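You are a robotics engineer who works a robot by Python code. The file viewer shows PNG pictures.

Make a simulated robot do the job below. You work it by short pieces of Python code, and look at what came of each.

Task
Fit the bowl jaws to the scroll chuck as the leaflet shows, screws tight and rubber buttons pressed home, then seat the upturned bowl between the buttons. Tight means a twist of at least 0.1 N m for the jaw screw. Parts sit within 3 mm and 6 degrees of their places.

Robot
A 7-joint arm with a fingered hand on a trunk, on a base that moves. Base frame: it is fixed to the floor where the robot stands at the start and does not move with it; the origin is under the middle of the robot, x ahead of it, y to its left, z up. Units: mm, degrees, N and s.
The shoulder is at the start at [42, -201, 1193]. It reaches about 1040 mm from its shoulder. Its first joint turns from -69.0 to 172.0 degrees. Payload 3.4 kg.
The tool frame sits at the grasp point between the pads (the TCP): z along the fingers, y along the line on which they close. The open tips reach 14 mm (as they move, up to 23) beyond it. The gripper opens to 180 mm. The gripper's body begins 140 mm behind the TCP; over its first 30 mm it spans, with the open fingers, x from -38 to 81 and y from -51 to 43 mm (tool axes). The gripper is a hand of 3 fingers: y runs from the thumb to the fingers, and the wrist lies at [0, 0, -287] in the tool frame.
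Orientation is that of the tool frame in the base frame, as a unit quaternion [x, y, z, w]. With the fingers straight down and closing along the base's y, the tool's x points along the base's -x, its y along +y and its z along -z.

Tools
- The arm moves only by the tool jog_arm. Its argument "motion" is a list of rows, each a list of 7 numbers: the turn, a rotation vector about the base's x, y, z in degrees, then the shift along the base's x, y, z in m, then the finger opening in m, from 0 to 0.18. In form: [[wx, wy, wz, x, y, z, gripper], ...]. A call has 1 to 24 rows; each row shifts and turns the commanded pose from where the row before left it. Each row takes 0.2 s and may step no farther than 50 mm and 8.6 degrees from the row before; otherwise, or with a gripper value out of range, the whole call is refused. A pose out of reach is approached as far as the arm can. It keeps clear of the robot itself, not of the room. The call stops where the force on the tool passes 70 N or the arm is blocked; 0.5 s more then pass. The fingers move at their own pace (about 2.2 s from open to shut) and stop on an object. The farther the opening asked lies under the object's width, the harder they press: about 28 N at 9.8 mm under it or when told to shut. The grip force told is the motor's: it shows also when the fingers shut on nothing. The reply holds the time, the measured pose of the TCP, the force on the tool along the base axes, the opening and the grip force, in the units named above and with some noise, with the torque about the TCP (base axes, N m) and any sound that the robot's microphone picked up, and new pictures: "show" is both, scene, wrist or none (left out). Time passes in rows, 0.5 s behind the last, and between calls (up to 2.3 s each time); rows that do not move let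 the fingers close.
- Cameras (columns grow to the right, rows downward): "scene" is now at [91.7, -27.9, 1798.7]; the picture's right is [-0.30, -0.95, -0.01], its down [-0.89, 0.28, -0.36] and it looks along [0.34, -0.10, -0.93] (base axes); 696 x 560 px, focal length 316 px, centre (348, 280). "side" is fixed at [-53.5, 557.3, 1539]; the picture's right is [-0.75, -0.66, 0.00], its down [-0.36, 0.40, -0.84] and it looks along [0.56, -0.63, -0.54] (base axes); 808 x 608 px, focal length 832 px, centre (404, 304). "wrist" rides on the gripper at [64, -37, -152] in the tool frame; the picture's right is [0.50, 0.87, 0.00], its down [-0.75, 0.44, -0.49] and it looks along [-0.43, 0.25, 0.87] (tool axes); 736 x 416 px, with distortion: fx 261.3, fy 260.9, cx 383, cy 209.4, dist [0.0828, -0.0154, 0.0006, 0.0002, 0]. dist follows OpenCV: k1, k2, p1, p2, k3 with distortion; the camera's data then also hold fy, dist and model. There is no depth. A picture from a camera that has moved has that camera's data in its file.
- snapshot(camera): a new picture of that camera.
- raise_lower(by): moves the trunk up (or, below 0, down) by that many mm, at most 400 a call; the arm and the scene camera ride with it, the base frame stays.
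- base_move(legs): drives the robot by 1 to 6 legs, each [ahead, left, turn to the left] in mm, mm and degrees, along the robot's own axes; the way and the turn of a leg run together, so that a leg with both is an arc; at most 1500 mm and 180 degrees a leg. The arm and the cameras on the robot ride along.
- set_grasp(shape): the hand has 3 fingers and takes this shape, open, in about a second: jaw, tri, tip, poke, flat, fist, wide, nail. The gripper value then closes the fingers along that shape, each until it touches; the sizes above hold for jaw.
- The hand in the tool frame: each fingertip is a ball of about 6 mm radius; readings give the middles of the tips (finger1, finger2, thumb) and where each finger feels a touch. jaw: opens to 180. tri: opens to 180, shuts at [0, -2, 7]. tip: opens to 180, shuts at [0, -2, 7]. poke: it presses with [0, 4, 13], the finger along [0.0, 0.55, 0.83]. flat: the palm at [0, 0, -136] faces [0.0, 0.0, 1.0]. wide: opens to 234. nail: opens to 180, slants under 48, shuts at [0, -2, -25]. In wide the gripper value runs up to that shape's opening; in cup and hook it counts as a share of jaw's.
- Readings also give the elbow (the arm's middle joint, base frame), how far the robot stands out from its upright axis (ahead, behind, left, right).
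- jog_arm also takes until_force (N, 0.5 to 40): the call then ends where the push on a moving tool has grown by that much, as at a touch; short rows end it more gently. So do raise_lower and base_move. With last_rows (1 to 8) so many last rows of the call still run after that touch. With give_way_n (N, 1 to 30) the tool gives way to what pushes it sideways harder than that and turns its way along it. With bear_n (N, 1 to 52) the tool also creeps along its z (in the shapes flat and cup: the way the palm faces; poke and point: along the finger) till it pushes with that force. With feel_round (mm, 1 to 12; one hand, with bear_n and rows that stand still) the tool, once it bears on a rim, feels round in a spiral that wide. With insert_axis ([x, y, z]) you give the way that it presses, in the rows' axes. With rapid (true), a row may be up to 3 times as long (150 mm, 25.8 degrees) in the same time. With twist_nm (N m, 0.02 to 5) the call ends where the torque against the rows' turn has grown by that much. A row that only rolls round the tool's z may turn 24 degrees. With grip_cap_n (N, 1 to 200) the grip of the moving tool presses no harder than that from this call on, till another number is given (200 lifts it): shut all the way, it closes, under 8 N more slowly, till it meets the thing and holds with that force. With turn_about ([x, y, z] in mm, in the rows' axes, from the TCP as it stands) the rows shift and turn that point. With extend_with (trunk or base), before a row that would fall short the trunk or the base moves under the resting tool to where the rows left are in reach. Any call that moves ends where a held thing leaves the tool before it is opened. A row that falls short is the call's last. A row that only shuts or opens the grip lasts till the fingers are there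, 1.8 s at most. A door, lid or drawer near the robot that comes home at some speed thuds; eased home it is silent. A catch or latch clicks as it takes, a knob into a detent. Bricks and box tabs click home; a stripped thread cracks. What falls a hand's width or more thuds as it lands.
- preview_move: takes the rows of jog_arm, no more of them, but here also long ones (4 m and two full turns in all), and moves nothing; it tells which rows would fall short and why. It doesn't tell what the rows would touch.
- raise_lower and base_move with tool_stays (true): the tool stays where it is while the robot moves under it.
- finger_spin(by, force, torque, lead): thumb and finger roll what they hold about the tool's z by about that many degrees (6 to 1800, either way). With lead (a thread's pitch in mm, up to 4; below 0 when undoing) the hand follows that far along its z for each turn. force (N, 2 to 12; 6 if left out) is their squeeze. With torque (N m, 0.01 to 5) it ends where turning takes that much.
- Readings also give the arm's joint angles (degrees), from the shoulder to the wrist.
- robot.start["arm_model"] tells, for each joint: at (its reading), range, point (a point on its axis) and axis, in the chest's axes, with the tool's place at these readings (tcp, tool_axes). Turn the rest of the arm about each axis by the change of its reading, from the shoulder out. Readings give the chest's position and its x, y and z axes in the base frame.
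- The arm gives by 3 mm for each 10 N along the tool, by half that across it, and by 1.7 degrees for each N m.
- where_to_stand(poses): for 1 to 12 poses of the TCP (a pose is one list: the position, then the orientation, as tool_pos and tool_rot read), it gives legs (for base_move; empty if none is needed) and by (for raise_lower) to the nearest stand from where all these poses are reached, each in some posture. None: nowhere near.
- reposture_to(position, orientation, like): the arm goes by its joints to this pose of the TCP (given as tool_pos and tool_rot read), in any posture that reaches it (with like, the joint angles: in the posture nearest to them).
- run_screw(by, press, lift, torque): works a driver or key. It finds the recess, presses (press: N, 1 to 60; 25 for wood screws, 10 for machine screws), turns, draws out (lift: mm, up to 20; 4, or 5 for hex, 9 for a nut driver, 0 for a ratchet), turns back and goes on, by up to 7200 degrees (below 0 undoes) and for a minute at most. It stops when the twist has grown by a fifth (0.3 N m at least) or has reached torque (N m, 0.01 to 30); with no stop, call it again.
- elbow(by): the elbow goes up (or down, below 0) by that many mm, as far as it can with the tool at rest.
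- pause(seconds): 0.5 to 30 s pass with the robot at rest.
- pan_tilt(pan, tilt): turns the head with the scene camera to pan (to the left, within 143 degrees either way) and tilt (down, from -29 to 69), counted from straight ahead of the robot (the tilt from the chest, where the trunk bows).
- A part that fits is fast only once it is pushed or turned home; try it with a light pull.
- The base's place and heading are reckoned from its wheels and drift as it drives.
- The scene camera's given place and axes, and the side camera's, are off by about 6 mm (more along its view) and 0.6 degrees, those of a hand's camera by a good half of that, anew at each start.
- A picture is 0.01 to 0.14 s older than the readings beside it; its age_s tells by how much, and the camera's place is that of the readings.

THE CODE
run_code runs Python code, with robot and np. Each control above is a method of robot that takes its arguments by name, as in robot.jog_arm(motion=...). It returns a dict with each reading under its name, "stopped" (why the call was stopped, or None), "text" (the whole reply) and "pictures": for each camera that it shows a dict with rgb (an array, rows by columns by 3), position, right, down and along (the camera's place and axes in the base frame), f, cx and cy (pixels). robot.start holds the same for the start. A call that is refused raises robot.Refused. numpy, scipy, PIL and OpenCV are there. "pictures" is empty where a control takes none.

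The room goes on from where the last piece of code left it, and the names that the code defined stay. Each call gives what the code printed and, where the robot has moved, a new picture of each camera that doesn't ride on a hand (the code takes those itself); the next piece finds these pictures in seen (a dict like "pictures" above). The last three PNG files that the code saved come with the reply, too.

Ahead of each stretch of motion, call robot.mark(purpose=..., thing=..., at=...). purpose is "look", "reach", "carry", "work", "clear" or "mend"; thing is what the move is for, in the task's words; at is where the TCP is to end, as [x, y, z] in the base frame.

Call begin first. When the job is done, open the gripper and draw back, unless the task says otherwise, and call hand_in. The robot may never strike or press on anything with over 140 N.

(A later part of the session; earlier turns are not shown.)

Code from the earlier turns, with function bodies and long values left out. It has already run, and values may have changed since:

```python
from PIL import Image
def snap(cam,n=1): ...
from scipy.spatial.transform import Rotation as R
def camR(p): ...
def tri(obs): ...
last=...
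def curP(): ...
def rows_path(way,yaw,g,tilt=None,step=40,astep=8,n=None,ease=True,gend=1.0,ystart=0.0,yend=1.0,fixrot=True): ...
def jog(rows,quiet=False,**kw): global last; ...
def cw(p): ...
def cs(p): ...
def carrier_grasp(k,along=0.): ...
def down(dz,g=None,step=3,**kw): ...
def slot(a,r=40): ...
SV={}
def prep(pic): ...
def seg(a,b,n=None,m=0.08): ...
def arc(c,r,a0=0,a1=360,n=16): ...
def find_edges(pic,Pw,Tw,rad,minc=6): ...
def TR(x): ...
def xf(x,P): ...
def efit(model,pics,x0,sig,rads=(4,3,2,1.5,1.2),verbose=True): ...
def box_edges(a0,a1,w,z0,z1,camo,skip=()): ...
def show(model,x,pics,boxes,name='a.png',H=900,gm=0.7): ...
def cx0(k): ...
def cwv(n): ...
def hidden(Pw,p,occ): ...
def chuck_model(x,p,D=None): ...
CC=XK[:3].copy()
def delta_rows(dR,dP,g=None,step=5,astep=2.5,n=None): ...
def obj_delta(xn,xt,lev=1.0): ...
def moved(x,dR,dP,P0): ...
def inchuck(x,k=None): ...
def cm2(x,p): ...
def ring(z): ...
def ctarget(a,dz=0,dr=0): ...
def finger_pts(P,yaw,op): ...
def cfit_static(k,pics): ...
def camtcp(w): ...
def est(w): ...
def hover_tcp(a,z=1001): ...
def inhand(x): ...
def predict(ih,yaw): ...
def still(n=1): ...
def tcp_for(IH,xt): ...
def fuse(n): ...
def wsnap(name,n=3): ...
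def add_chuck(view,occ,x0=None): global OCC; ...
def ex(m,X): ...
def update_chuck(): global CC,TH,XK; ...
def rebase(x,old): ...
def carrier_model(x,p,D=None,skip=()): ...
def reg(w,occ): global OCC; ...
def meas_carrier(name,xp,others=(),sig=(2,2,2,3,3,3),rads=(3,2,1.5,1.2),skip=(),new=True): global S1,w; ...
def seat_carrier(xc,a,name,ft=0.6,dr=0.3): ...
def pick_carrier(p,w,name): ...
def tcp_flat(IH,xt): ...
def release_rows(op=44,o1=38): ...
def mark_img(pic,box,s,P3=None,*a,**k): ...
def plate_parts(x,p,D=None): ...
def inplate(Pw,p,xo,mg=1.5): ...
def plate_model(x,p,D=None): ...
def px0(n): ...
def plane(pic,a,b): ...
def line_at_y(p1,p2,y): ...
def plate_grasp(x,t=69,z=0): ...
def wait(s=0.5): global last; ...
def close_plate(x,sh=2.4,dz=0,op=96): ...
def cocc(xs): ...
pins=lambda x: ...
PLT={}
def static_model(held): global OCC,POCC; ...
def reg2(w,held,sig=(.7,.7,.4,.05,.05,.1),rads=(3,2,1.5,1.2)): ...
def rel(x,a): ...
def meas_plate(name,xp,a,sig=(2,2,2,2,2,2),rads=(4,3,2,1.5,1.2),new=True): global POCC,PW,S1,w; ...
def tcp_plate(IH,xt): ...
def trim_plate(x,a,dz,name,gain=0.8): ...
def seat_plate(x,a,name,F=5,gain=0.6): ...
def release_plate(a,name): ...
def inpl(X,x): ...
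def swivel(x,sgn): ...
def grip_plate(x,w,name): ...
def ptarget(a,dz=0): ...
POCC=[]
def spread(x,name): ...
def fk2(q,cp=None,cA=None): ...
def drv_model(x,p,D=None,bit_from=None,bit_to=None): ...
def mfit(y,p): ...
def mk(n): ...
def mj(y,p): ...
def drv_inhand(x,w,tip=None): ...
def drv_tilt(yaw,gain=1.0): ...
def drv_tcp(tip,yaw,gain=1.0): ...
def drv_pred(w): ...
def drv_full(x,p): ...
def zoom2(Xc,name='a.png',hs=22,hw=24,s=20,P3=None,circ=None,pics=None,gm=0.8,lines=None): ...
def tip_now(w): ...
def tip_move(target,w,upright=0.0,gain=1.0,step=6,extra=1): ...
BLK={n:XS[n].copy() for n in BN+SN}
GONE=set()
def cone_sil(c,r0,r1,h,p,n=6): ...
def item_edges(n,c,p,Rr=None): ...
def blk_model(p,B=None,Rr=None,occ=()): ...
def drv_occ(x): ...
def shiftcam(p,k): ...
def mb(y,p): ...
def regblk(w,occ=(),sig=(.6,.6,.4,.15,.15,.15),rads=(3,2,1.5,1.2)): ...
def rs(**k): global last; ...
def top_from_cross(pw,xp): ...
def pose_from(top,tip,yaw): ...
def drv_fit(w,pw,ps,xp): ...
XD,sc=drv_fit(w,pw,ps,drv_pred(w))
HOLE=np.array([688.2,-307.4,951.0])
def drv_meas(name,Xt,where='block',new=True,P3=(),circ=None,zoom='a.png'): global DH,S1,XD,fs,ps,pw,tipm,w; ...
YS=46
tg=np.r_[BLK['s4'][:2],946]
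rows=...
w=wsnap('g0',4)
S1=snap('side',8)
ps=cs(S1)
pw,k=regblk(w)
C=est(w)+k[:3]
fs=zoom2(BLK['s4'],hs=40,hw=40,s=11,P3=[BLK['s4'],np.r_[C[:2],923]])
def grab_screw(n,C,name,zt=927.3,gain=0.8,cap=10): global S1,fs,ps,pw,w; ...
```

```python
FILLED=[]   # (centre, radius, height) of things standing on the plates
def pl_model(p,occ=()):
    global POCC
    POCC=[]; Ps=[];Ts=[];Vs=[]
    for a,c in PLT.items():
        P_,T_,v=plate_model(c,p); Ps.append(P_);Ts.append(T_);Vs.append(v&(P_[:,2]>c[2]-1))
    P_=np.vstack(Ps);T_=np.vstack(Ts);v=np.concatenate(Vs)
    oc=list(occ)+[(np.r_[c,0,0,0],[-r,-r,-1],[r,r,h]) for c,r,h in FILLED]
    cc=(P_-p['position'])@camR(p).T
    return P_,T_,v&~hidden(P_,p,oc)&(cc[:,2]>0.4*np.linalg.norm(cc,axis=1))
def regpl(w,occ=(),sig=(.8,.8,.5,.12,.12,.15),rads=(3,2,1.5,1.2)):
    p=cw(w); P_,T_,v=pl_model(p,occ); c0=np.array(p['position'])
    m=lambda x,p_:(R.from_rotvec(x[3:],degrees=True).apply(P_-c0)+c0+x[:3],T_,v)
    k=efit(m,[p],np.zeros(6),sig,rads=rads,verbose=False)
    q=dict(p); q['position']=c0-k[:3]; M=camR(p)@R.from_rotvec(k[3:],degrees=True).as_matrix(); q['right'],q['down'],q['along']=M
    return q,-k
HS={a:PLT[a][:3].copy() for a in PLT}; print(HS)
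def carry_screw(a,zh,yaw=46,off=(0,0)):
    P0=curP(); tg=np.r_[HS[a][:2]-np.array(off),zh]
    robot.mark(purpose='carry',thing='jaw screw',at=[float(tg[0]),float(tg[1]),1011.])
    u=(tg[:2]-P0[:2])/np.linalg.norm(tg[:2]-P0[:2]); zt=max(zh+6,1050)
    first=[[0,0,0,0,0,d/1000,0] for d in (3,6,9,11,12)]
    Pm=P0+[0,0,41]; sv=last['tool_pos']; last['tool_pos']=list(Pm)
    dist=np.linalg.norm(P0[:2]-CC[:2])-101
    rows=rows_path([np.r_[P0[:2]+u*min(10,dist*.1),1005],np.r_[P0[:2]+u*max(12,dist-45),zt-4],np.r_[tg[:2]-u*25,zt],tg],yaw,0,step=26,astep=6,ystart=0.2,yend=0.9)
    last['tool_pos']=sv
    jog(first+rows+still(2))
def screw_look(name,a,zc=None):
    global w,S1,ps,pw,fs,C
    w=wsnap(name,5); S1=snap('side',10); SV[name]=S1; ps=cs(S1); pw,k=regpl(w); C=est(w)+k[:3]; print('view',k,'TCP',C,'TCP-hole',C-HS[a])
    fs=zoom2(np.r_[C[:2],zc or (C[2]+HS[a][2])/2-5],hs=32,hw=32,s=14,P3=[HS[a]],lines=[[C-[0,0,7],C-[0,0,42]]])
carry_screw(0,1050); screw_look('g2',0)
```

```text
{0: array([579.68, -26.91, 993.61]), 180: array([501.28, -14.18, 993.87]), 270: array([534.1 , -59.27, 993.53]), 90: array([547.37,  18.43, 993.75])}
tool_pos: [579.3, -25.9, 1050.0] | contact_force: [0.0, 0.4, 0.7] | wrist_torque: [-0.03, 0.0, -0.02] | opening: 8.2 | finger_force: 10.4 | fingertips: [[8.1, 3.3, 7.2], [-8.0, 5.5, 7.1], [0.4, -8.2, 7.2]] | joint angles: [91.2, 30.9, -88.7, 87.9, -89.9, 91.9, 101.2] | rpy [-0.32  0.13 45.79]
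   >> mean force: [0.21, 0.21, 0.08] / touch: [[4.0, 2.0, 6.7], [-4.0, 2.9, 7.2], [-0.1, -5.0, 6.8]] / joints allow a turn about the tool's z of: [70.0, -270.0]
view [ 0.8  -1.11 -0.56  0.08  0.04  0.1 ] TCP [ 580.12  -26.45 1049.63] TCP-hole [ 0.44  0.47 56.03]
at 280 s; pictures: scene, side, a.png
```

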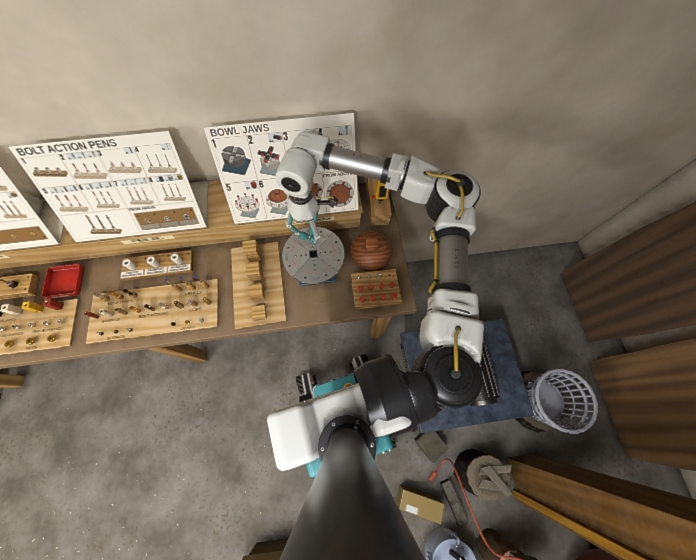

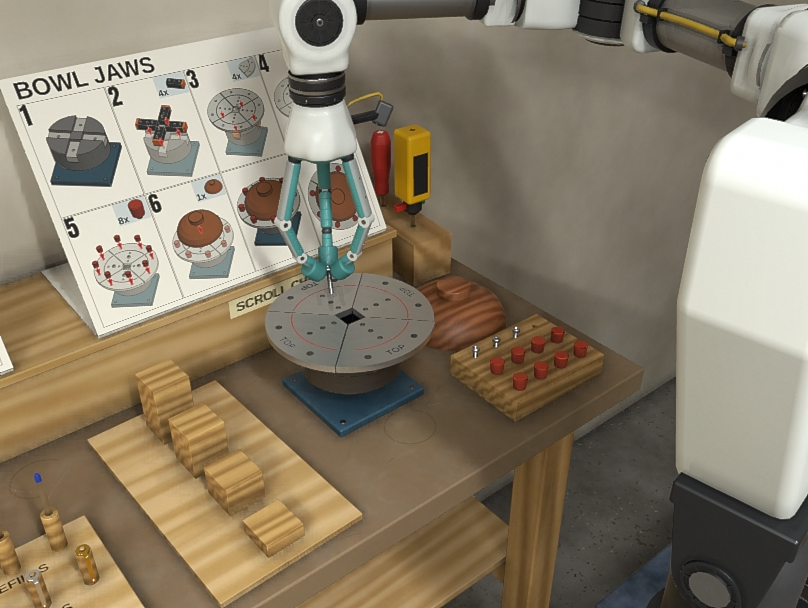

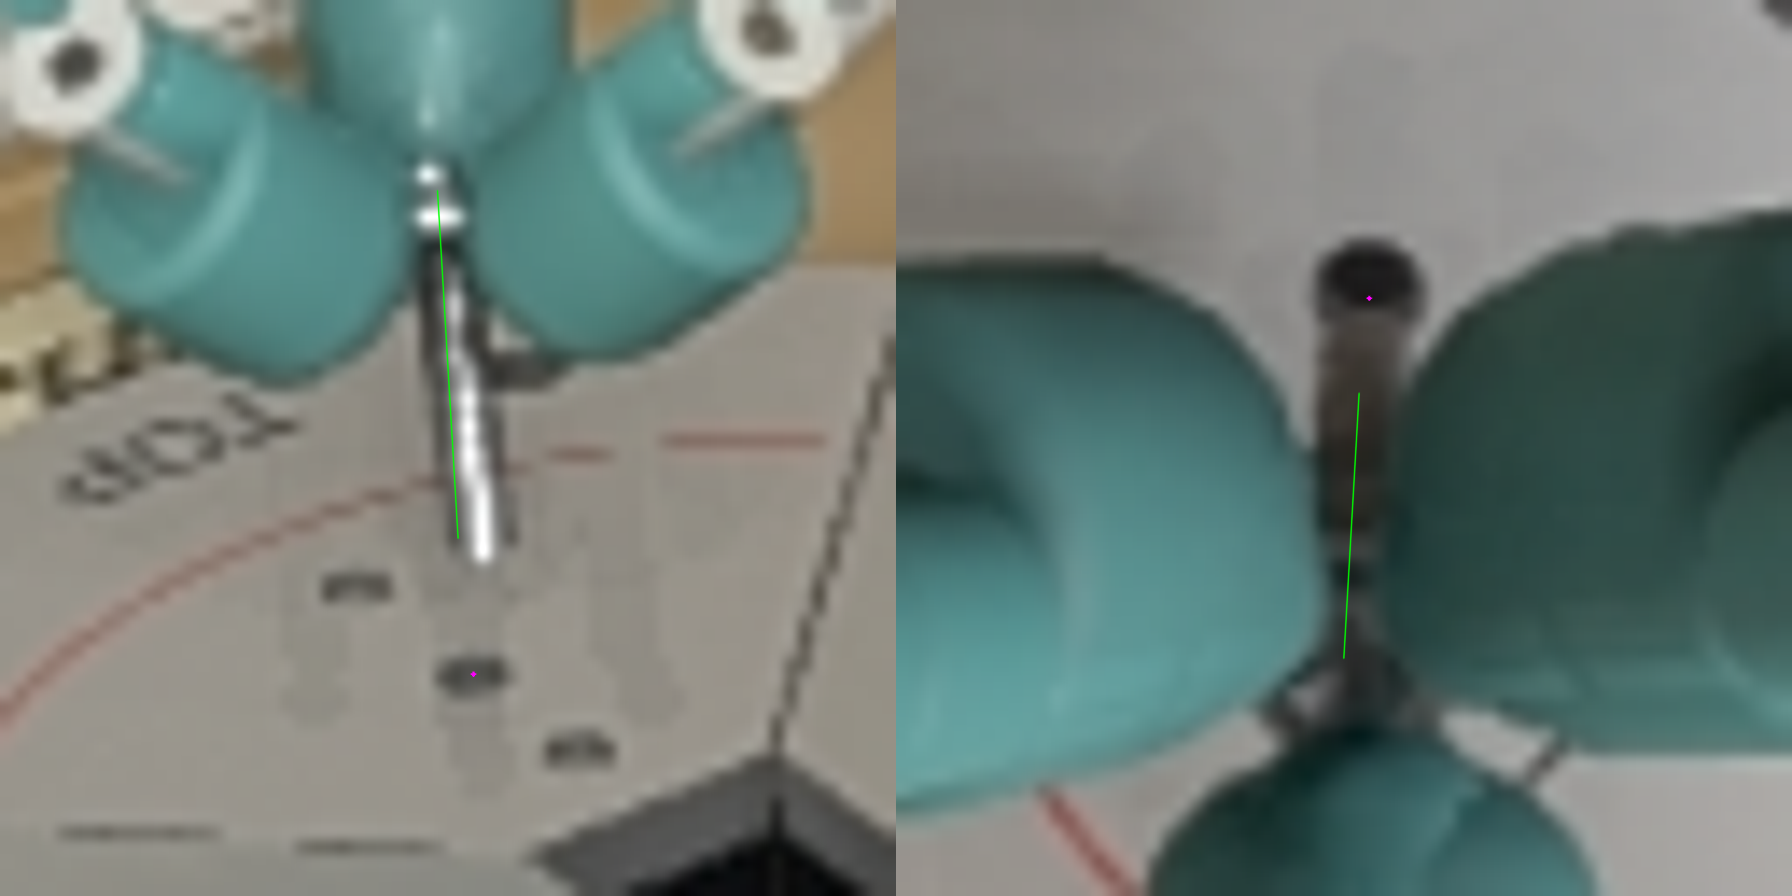

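```python
Tt,e=tri([(ps,fs[0](482,553)),(pw,fs[1](1362,352))]); Hd,e2=tri([(ps,fs[0](437,200)),(pw,fs[1](1352,655))])
print('tip',Tt,e,'head',Hd,e2,'len',np.linalg.norm(Tt-Hd),'tip-hole',Tt-HS[0],'head-TCP',Hd-C)
def rod_model(y,p,r=2.5,f0=0.35):
    H_,T0=y[:3],y[3:6]; ax=(T0-H_)/np.linalg.norm(T0-H_); c=np.array(p['position'])-T0; u=c-ax*(c@ax); u/=np.linalg.norm(u); n=np.cross(ax,u)
    side=p.get('dist') is None; f0=f0 if side else 0.72
    E=[seg(H_+(T0-H_)*f0+sg*r*n,T0+sg*r*n,14 if side else 8,0.04) for sg in(1,-1)]
    t=np.radians(np.linspace(-55,55,7))[:,None]; E.append((T0+r*(np.cos(t)*u*(-1 if False else 1)+np.sin(t)*n),-np.sin(t)*u+np.cos(t)*n))
    P_=np.vstack([e[0] for e in E]); return P_,np.vstack([e[1] for e in E]),np.ones(len(P_),bool)
ys=efit(rod_model,[ps,pw],np.r_[Hd,Tt],[.4,.4,.4,1,1,1],rads=(1.2,1.0))
print('fit tip-hole',ys[3:]-HS[0]); 
fs=zoom2(np.r_[C[:2],1016],hs=32,hw=32,s=14,P3=list(rod_model(ys,ps)[0])+[HS[0]]); zoom2(np.r_[C[:2],1016],'b.png',hs=32,hw=32,s=14,P3=list(rod_model(ys,pw)[0])+[HS[0]]);
```

```text
tip [ 579.39  -28.18 1005.7 ] [0.2, 0.2] head [ 579.86  -26.16 1041.88] [0.1, 0.1] len 36.237983456109276 tip-hole [-0.29 -1.27 12.1 ] head-TCP [-0.26  0.29 -7.75]
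fit [ 580.04  -25.25 1041.86  579.72  -27.65 1006.34] sd [0.45 0.71 0.4  0.16 0.27 0.32] n [30, 12] med 0.272
fit tip-hole [ 0.04 -0.74 12.73]
at 280 s; pictures: a.png, b.png
```

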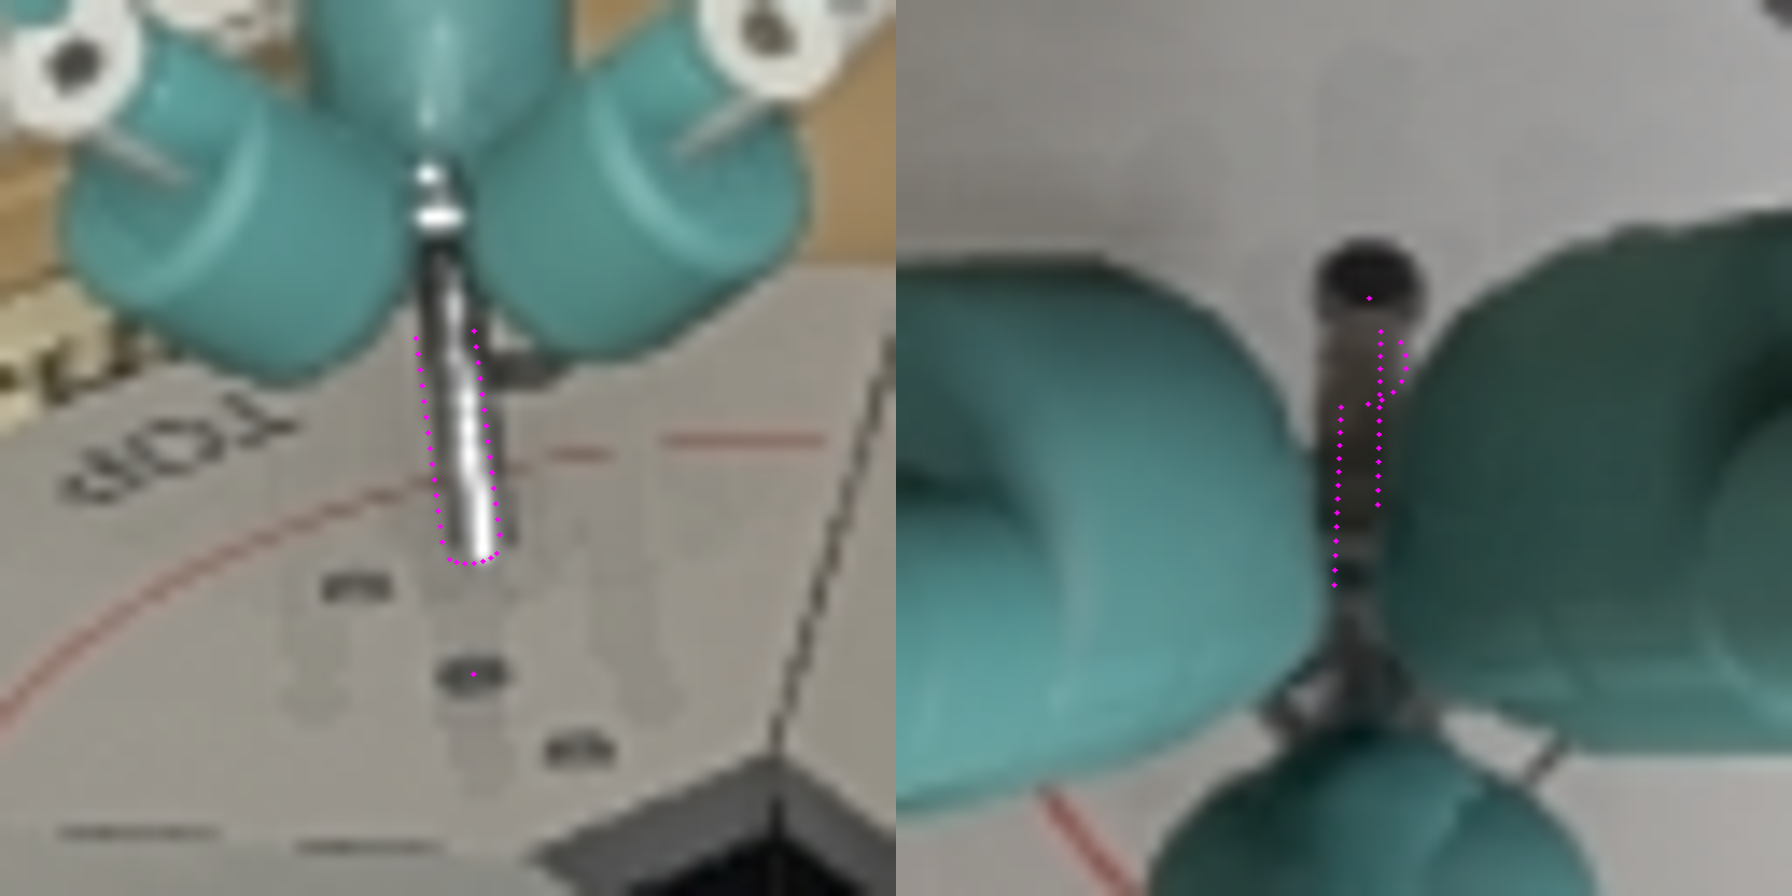

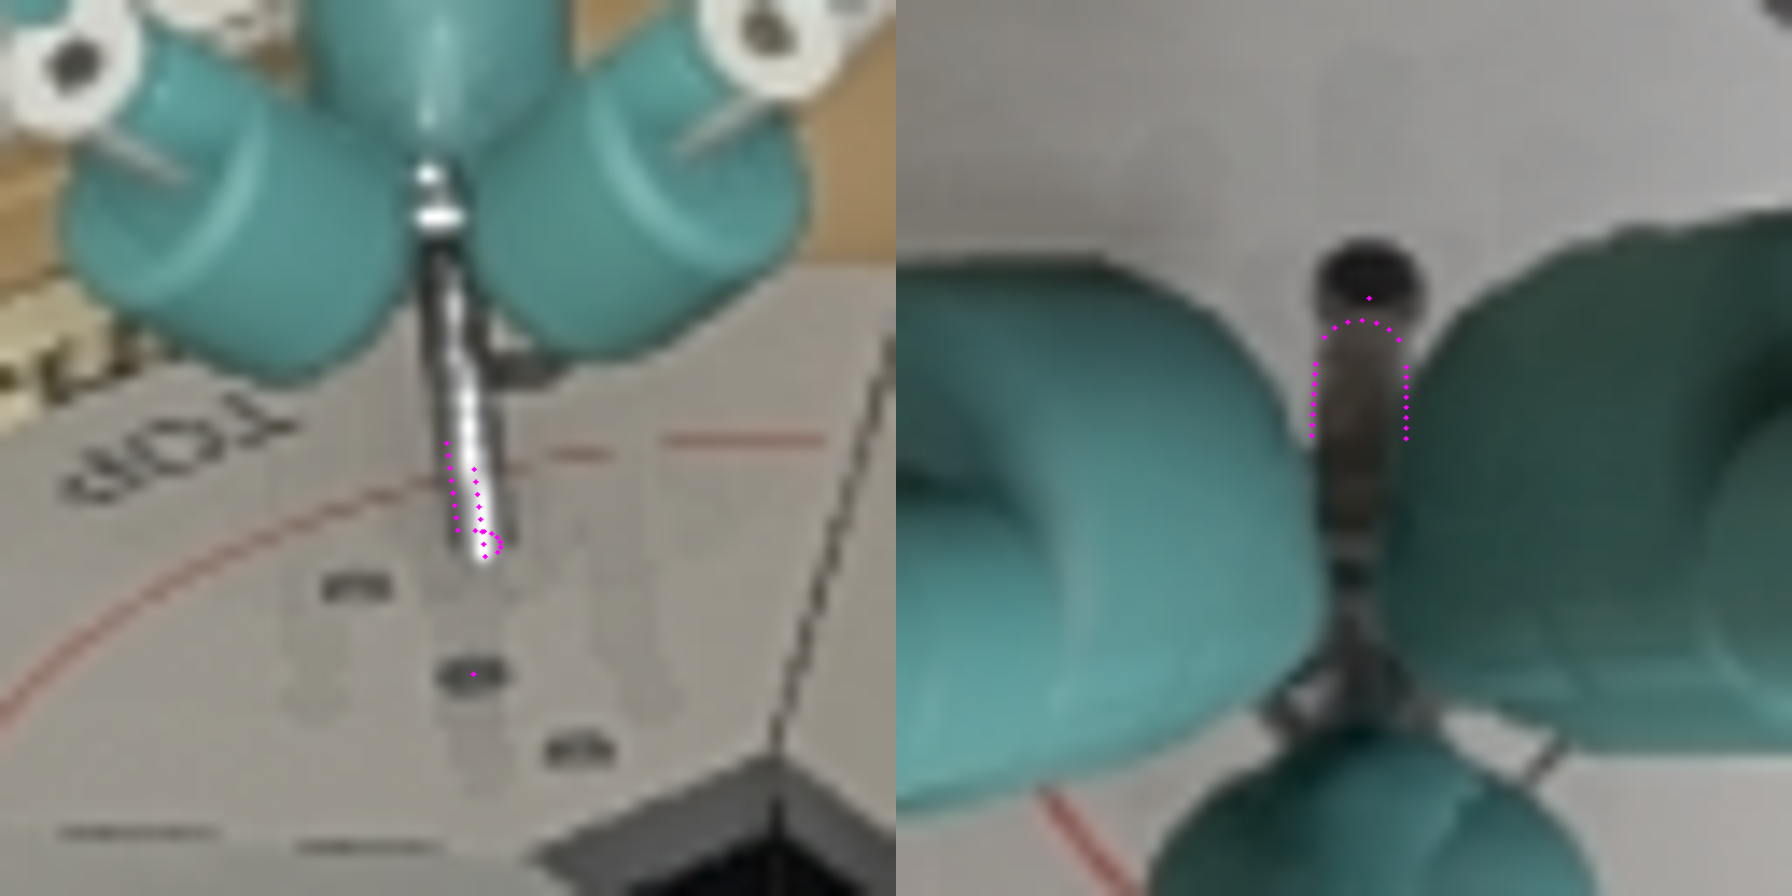

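```python
def screw_trim(Tt,a,dz=2.5,gain=0.75):
    d=HS[a]+[0,0,dz]-Tt; d[:2]*=gain
    jog([[0,0,0,float(d[0]*f/1000),float(d[1]*f/1000),float(d[2]*g_/1000),0] for f,g_ in((.6,.35),(.4,.35),(0,.2),(0,.1))]+still(1))
TO=Tt-C; HO=Hd-C
screw_trim(Tt,0); screw_look('g3',0); print('pred tip-hole',C+TO-HS[0])
```

```text
tool_pos: [580.7, -24.7, 1039.7] | contact_force: [0.4, -0.6, -0.5] | wrist_torque: [-0.02, -0.02, -0.03] | opening: 8.2 | finger_force: 9.9 | fingertips: [[8.1, 3.3, 7.2], [-8.0, 5.5, 7.1], [0.4, -8.2, 7.2]] | joint angles: [90.5, 30.8, -89.0, 87.8, -90.5, 91.2, 101.1] | rpy [-0.32  0.13 45.79]
   >> touch: [[4.6, 2.1, 7.6], [-5.0, 3.3, 6.7], [-0.4, -4.8, 6.9]] / joints allow a turn about the tool's z of: [70.0, -270.0]
view [ 0.25 -0.62 -0.07  0.14  0.08 -0.01] TCP [ 580.99  -25.22 1039.93] TCP-hole [ 1.31  1.69 46.32]
pred tip-hole [ 0.58 -0.05  2.39]
at 281 s; pictures: scene, side, a.png
```

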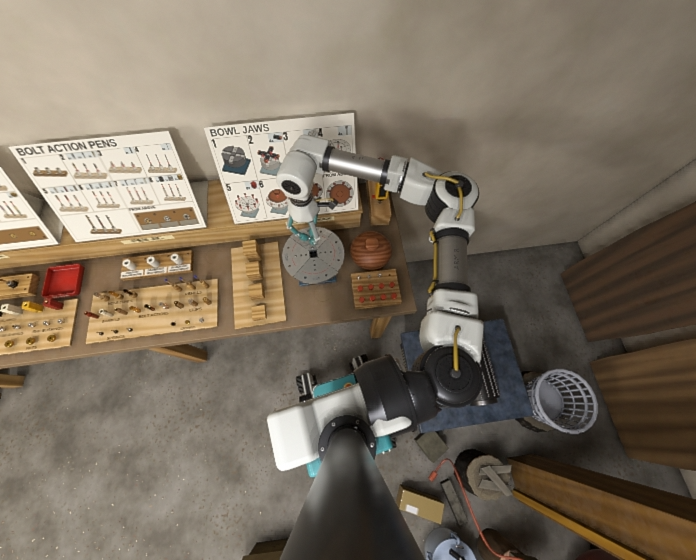

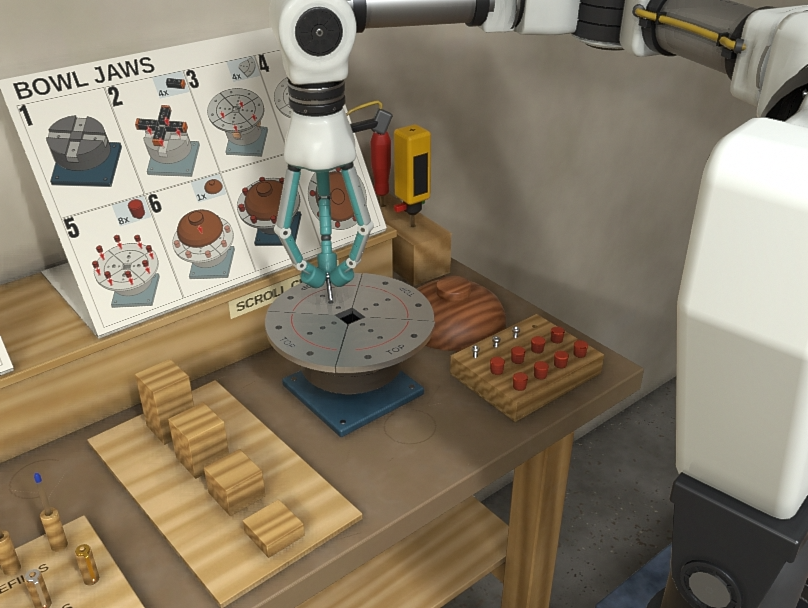

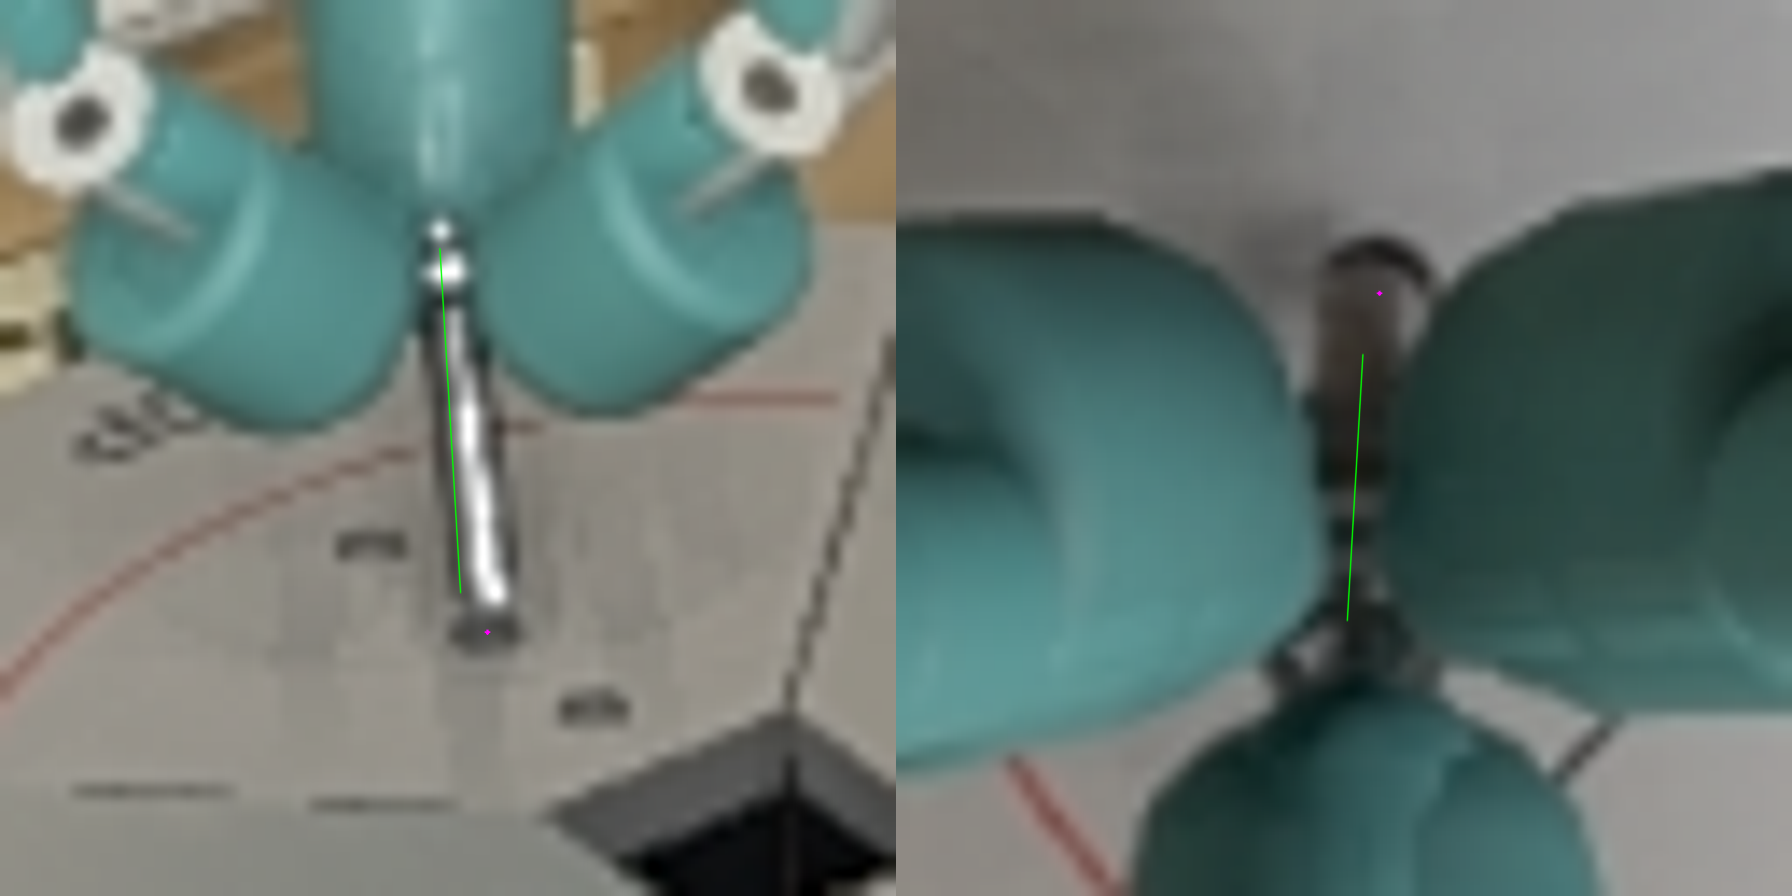

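```python
Tt,e=tri([(ps,fs[0](490,597)),(pw,fs[1](1362,305))]); print(Tt-HS[0],e)
def screw_in(a,Tt,Hd,gain=0.6,F=2.5,depth=29.5):
    e=HS[a]-Tt; h=np.r_[(HS[a]-Hd)[:2],0]; e0=e[:2]*gain
    rows=[[0,0,0,e0[0]/1000,e0[1]/1000,-0.0005,0]]+[[0,0,0,0,0,(e[2]+.5-3)/3/1000,0]]*3
    rest=(h[:2]-e0)*0.7; n=9
    rows+=[[0,0,0,rest[0]/n/1000,rest[1]/n/1000,-(depth-3)/n/1000,0]]*n
    jog([[float(v) for v in r] for r in rows],until_force=F)
screw_in(0,Tt,C+HO); screw_look('g4',0,1000)
```

```text
[ 0.59 -0.79  3.08] [0.2, 0.2]
stopped: stopped in row 13: the force on the tool changed by as much as was asked; the commanded pose now lies on the row's line, as far along as the tool got | tool_pos: [579.7, -26.4, 1012.9] | contact_force: [0.9, -0.2, 5.8] | wrist_torque: [-0.03, -0.02, 0.02] | opening: 6.8 | finger_force: 10.2 | fingertips: [[3.7, 3.2, 6.2], [-5.0, 1.9, 6.2], [0.1, -5.2, 4.0]] | joint angles: [89.4, 31.1, -91.3, 87.9, -91.4, 88.2, 101.0] | rpy [-0.3  -0.12 45.8 ]
   >> touch: [[3.1, 1.5, 7.8], [-4.3, 1.8, 10.5], [1.2, -4.0, 9.5]] / joints allow a turn about the tool's z of: [70.0, -270.0] / stopped in row 13: the force on the tool changed by as much as was asked; the commanded pose now lies on the row's line, as far along as the tool got
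view [ 0.5  -0.38 -0.59  0.17 -0.    0.07] TCP [ 580.31  -26.74 1012.26] TCP-hole [ 0.63  0.18 18.65]
at 284 s; pictures: scene, side, a.png
```

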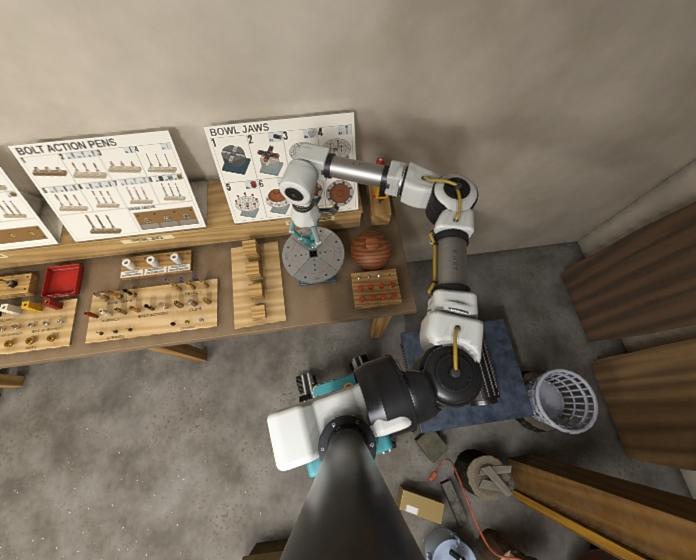

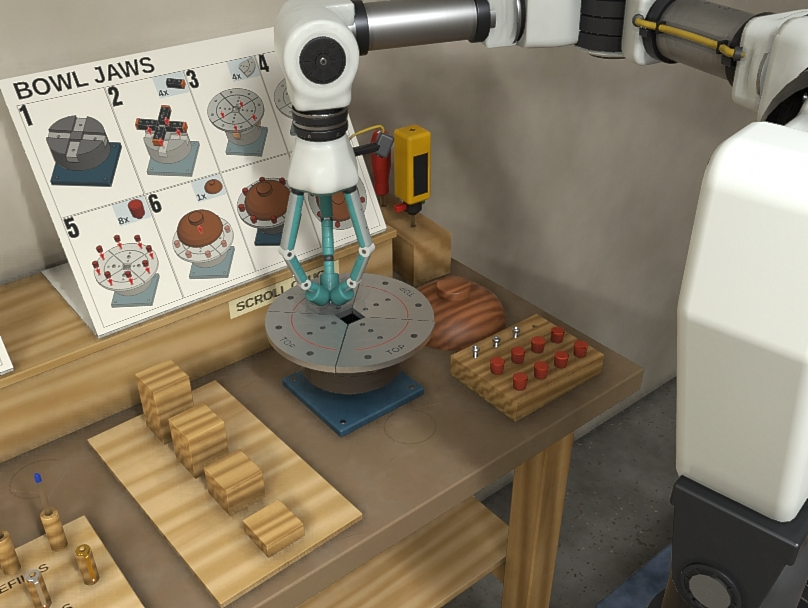

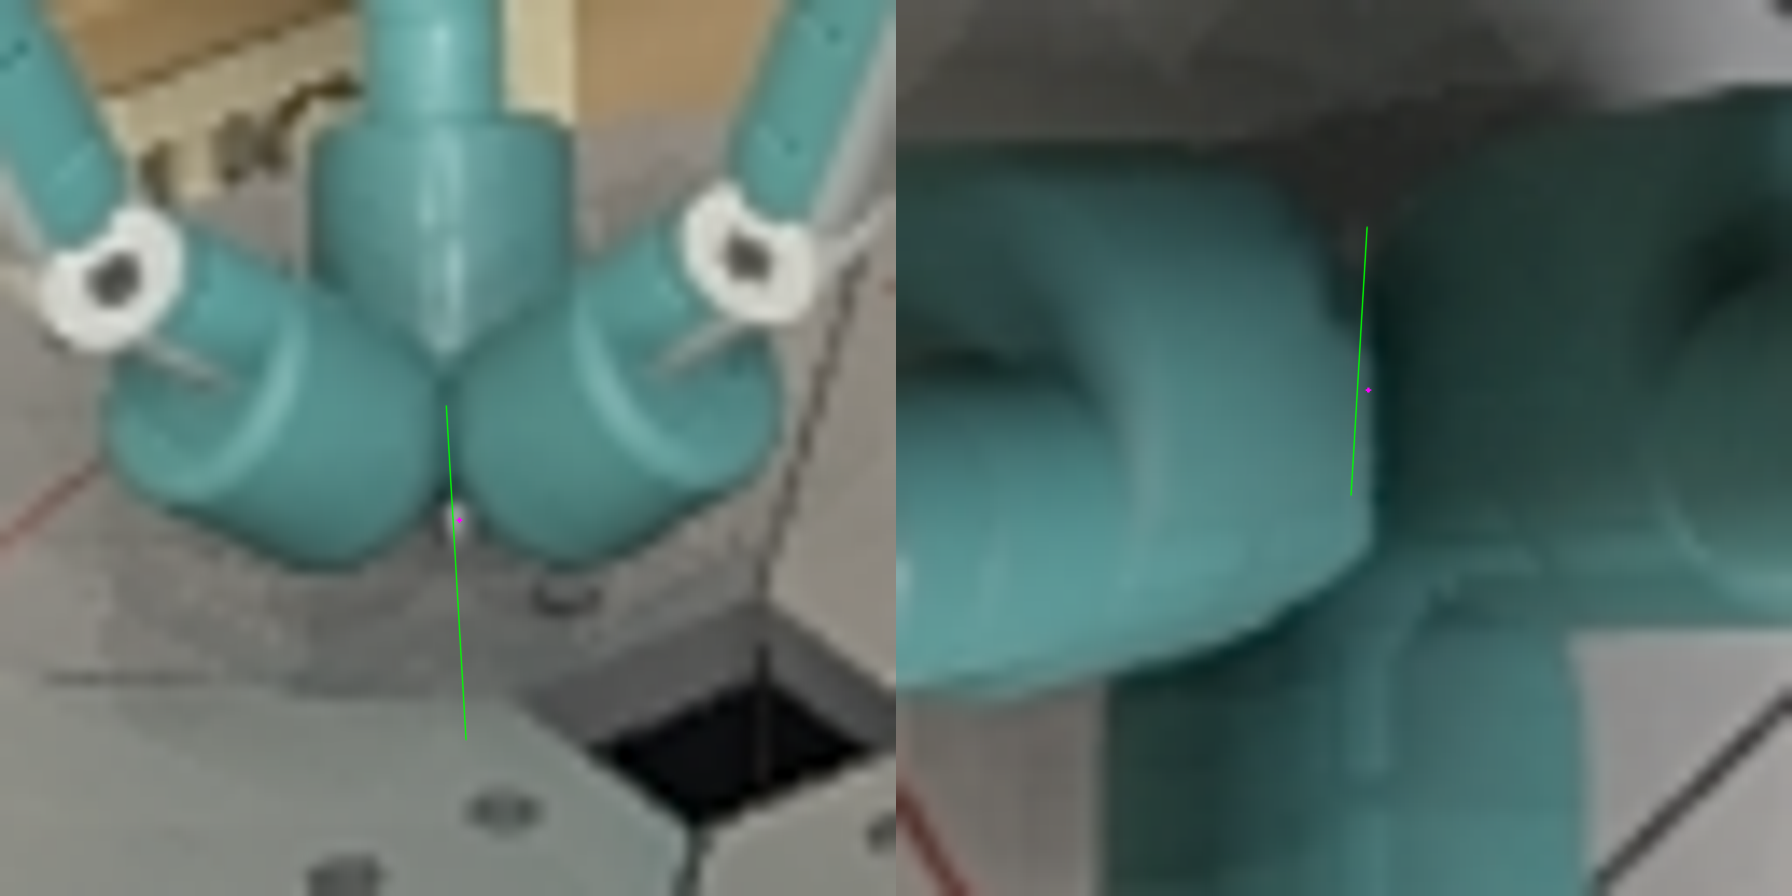

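```python
def to_item(n,name,yaw=46,zh=947,g=26,zc=1030,thing='jaw screw',zend=927.,open_first=20):
    global w,S1,ps,pw,fs,C
    P0=curP(); tg=np.r_[BLK[n][:2],zh]
    robot.mark(purpose='clear',thing=thing,at=[float(P0[0]),float(P0[1]),float(zc)])
    jog([[0,0,0,0,0,0.001,open_first/1000],[0,0,0,0,0,0.002,open_first/1000],[0,0,0,0,0,0.008,g/1000]],quiet=True)
    robot.mark(purpose='reach',thing=thing,at=[float(tg[0]),float(tg[1]),float(zend)])
    P0=curP(); u=(tg[:2]-P0[:2])/np.linalg.norm(tg[:2]-P0[:2]); dist=np.linalg.norm(tg[:2]-CC[:2])-101
    rows=rows_path([np.r_[P0[:2]+u*3,zc],np.r_[P0[:2]+u*30,zc+6],np.r_[tg[:2]-u*max(10,dist-45),zc-2],np.r_[tg[:2]-u*4,985],tg],yaw,g,step=30,astep=7,ystart=0.05,yend=0.7,gend=0.5)
    jog(rows+still(1))
    w=wsnap(name,4); S1=snap('side',8); SV[name]=S1; ps=cs(S1); pw,k=regblk(w); C=est(w)+k[:3]; print(k,C,C-BLK[n])
    fs=zoom2(BLK[n],hs=40,hw=40,s=11,P3=[BLK[n],np.r_[C[:2],BLK[n][2]]])
GONE.add('s4'); FILLED.append((HS[0],6,11))
to_item('s3','g5')
mark_img(ps,(290,270,410,360),10,None,'b.png',gamma=.9);
```

```text
tool_pos: [433.2, -219.1, 947.6] | contact_force: [-0.1, 0.2, -1.0] | wrist_torque: [-0.02, 0.0, -0.01] | opening: 24.9 | finger_force: 0.0 | fingertips: [[16.7, 8.5, 6.2], [-16.9, 9.4, 7.2], [0.0, -18.7, 7.6]] | joint angles: [82.4, 67.1, -94.2, 118.1, -98.9, 81.5, 96.0] | rpy [-0.36  0.03 45.8 ]
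   >> joints allow a turn about the tool's z of: [70.0, -260.0]
[ 0.31  0.07 -0.26 -0.   -0.18  0.29] [ 433.7  -219.04  947.38] [ 2.16 -1.47 24.38]
at 289 s; pictures: scene, side, a.png, b.png
```

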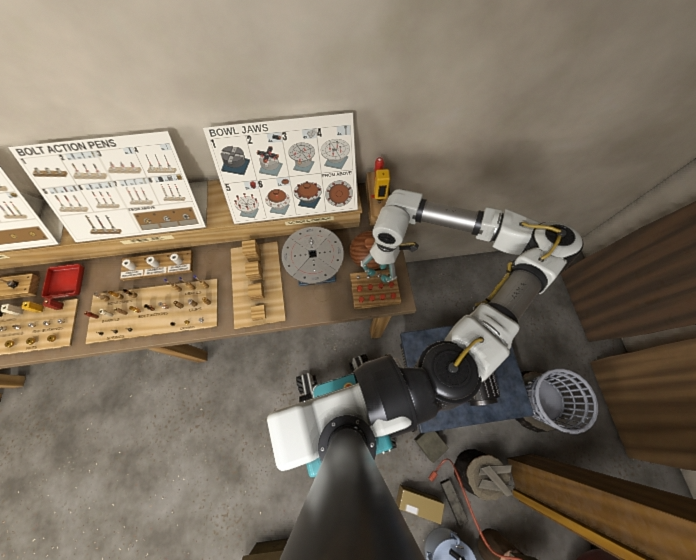

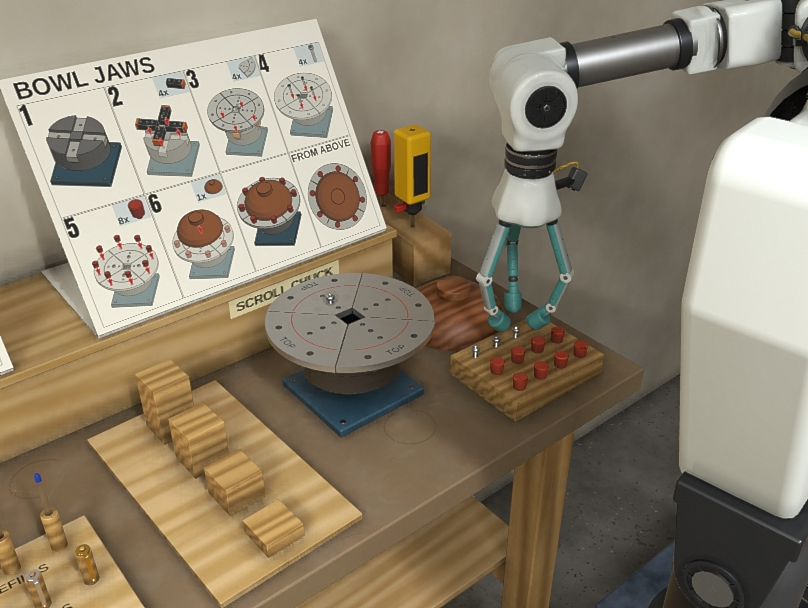

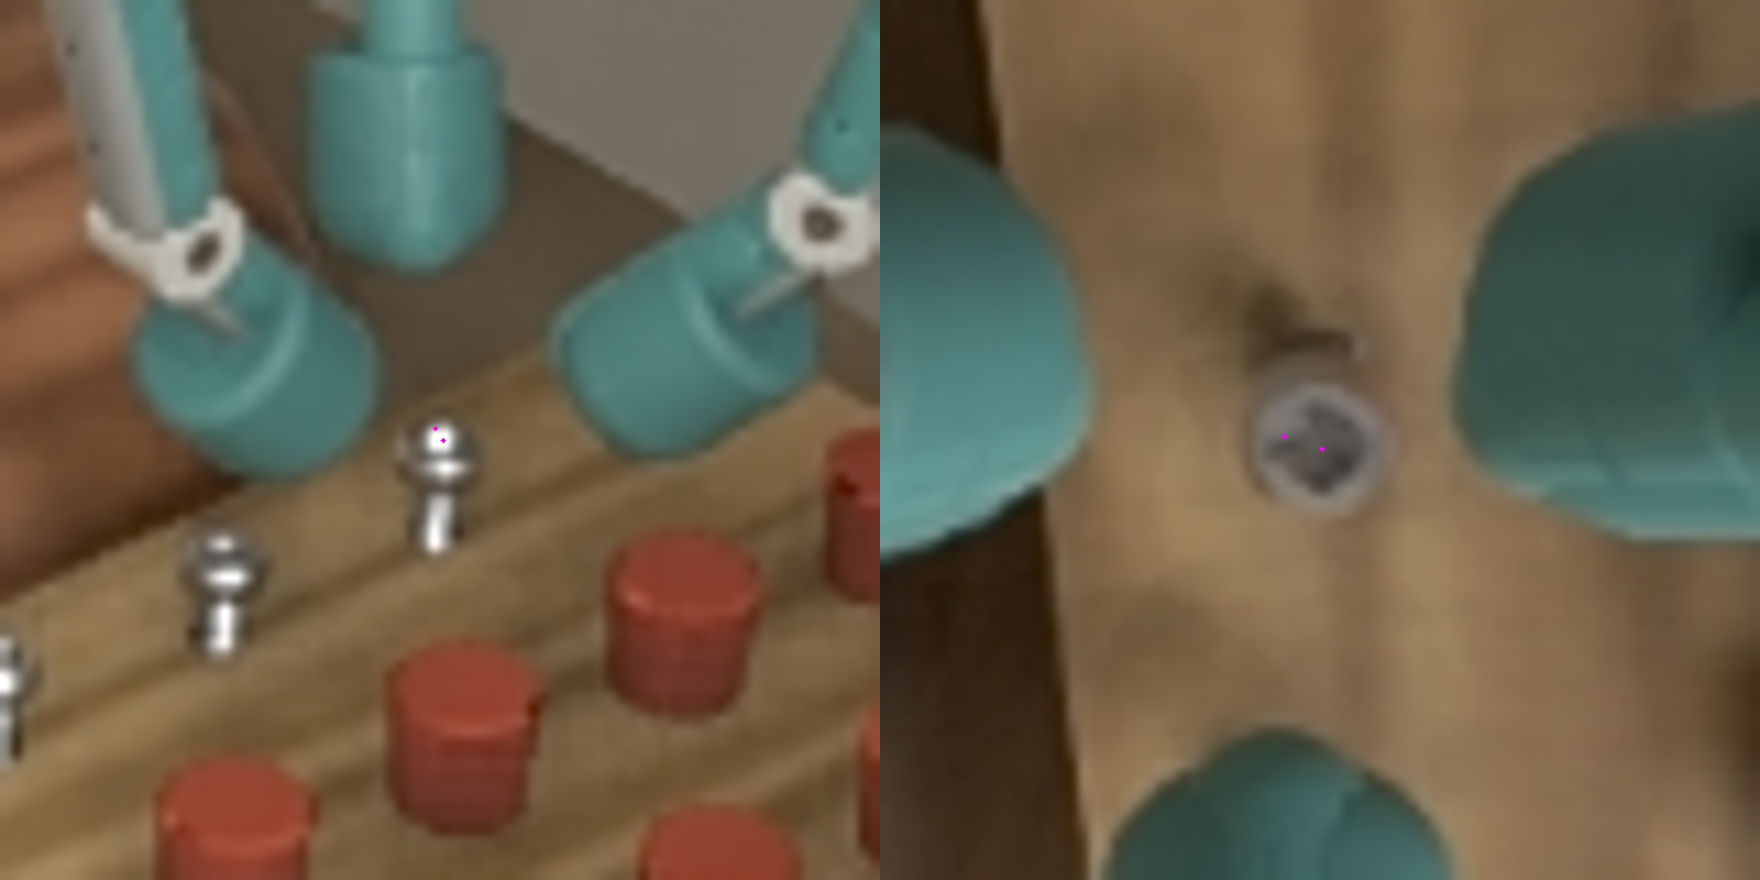

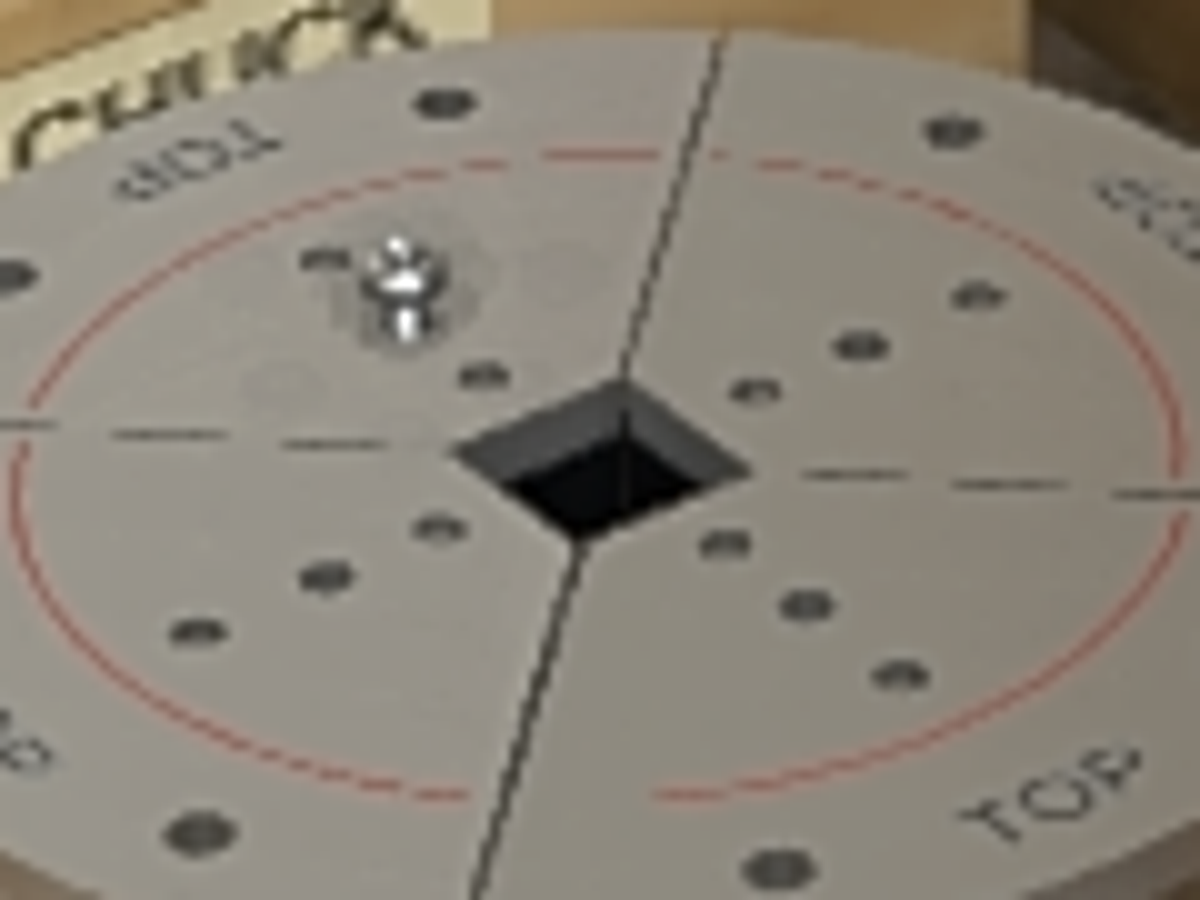

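```python
grab_screw('s3',C,'g6',zt=926.6,gain=0.65)
if not last['stopped'] and last['finger_force']>6 and last['opening']>7.3:
    GONE.add('s3'); carry_screw(90,1047); screw_look('g7',90)
```

```text
tool_pos: [431.7, -216.6, 926.6] | contact_force: [0.0, -0.4, 0.2] | wrist_torque: [-0.02, 0.0, -0.01] | opening: 16.0 | finger_force: 0.0 | fingertips: [[13.1, 7.7, 6.8], [-13.7, 7.6, 7.6], [0.6, -15.1, 8.4]] | joint angles: [80.3, 66.5, -95.0, 117.6, -100.9, 79.6, 96.6] | rpy [-0.36  0.03 45.8 ]
   >> joints allow a turn about the tool's z of: [70.0, -260.0]
tool_pos: [432.3, -217.4, 927.5] | contact_force: [1.1, -0.4, 0.5] | wrist_torque: [-0.01, -0.05, 0.02] | opening: 5.1 | finger_force: 0.1 | fingertips: [[4.9, 0.7, 4.8], [-4.4, 0.1, 5.3], [-0.3, -1.4, 3.8]] | joint angles: [80.4, 66.5, -94.9, 117.6, -100.9, 79.6, 96.6] | rpy [-0.36  0.03 45.8 ]
   >> mean force: [0.72, -0.33, 0.19] / joints allow a turn about the tool's z of: [70.0, -260.0]
[ 1.9  -2.63 -0.02  0.06 -0.44 -0.01] [ 434.36 -220.15  927.44]
at 293 s; pictures: scene, side, a.png
```

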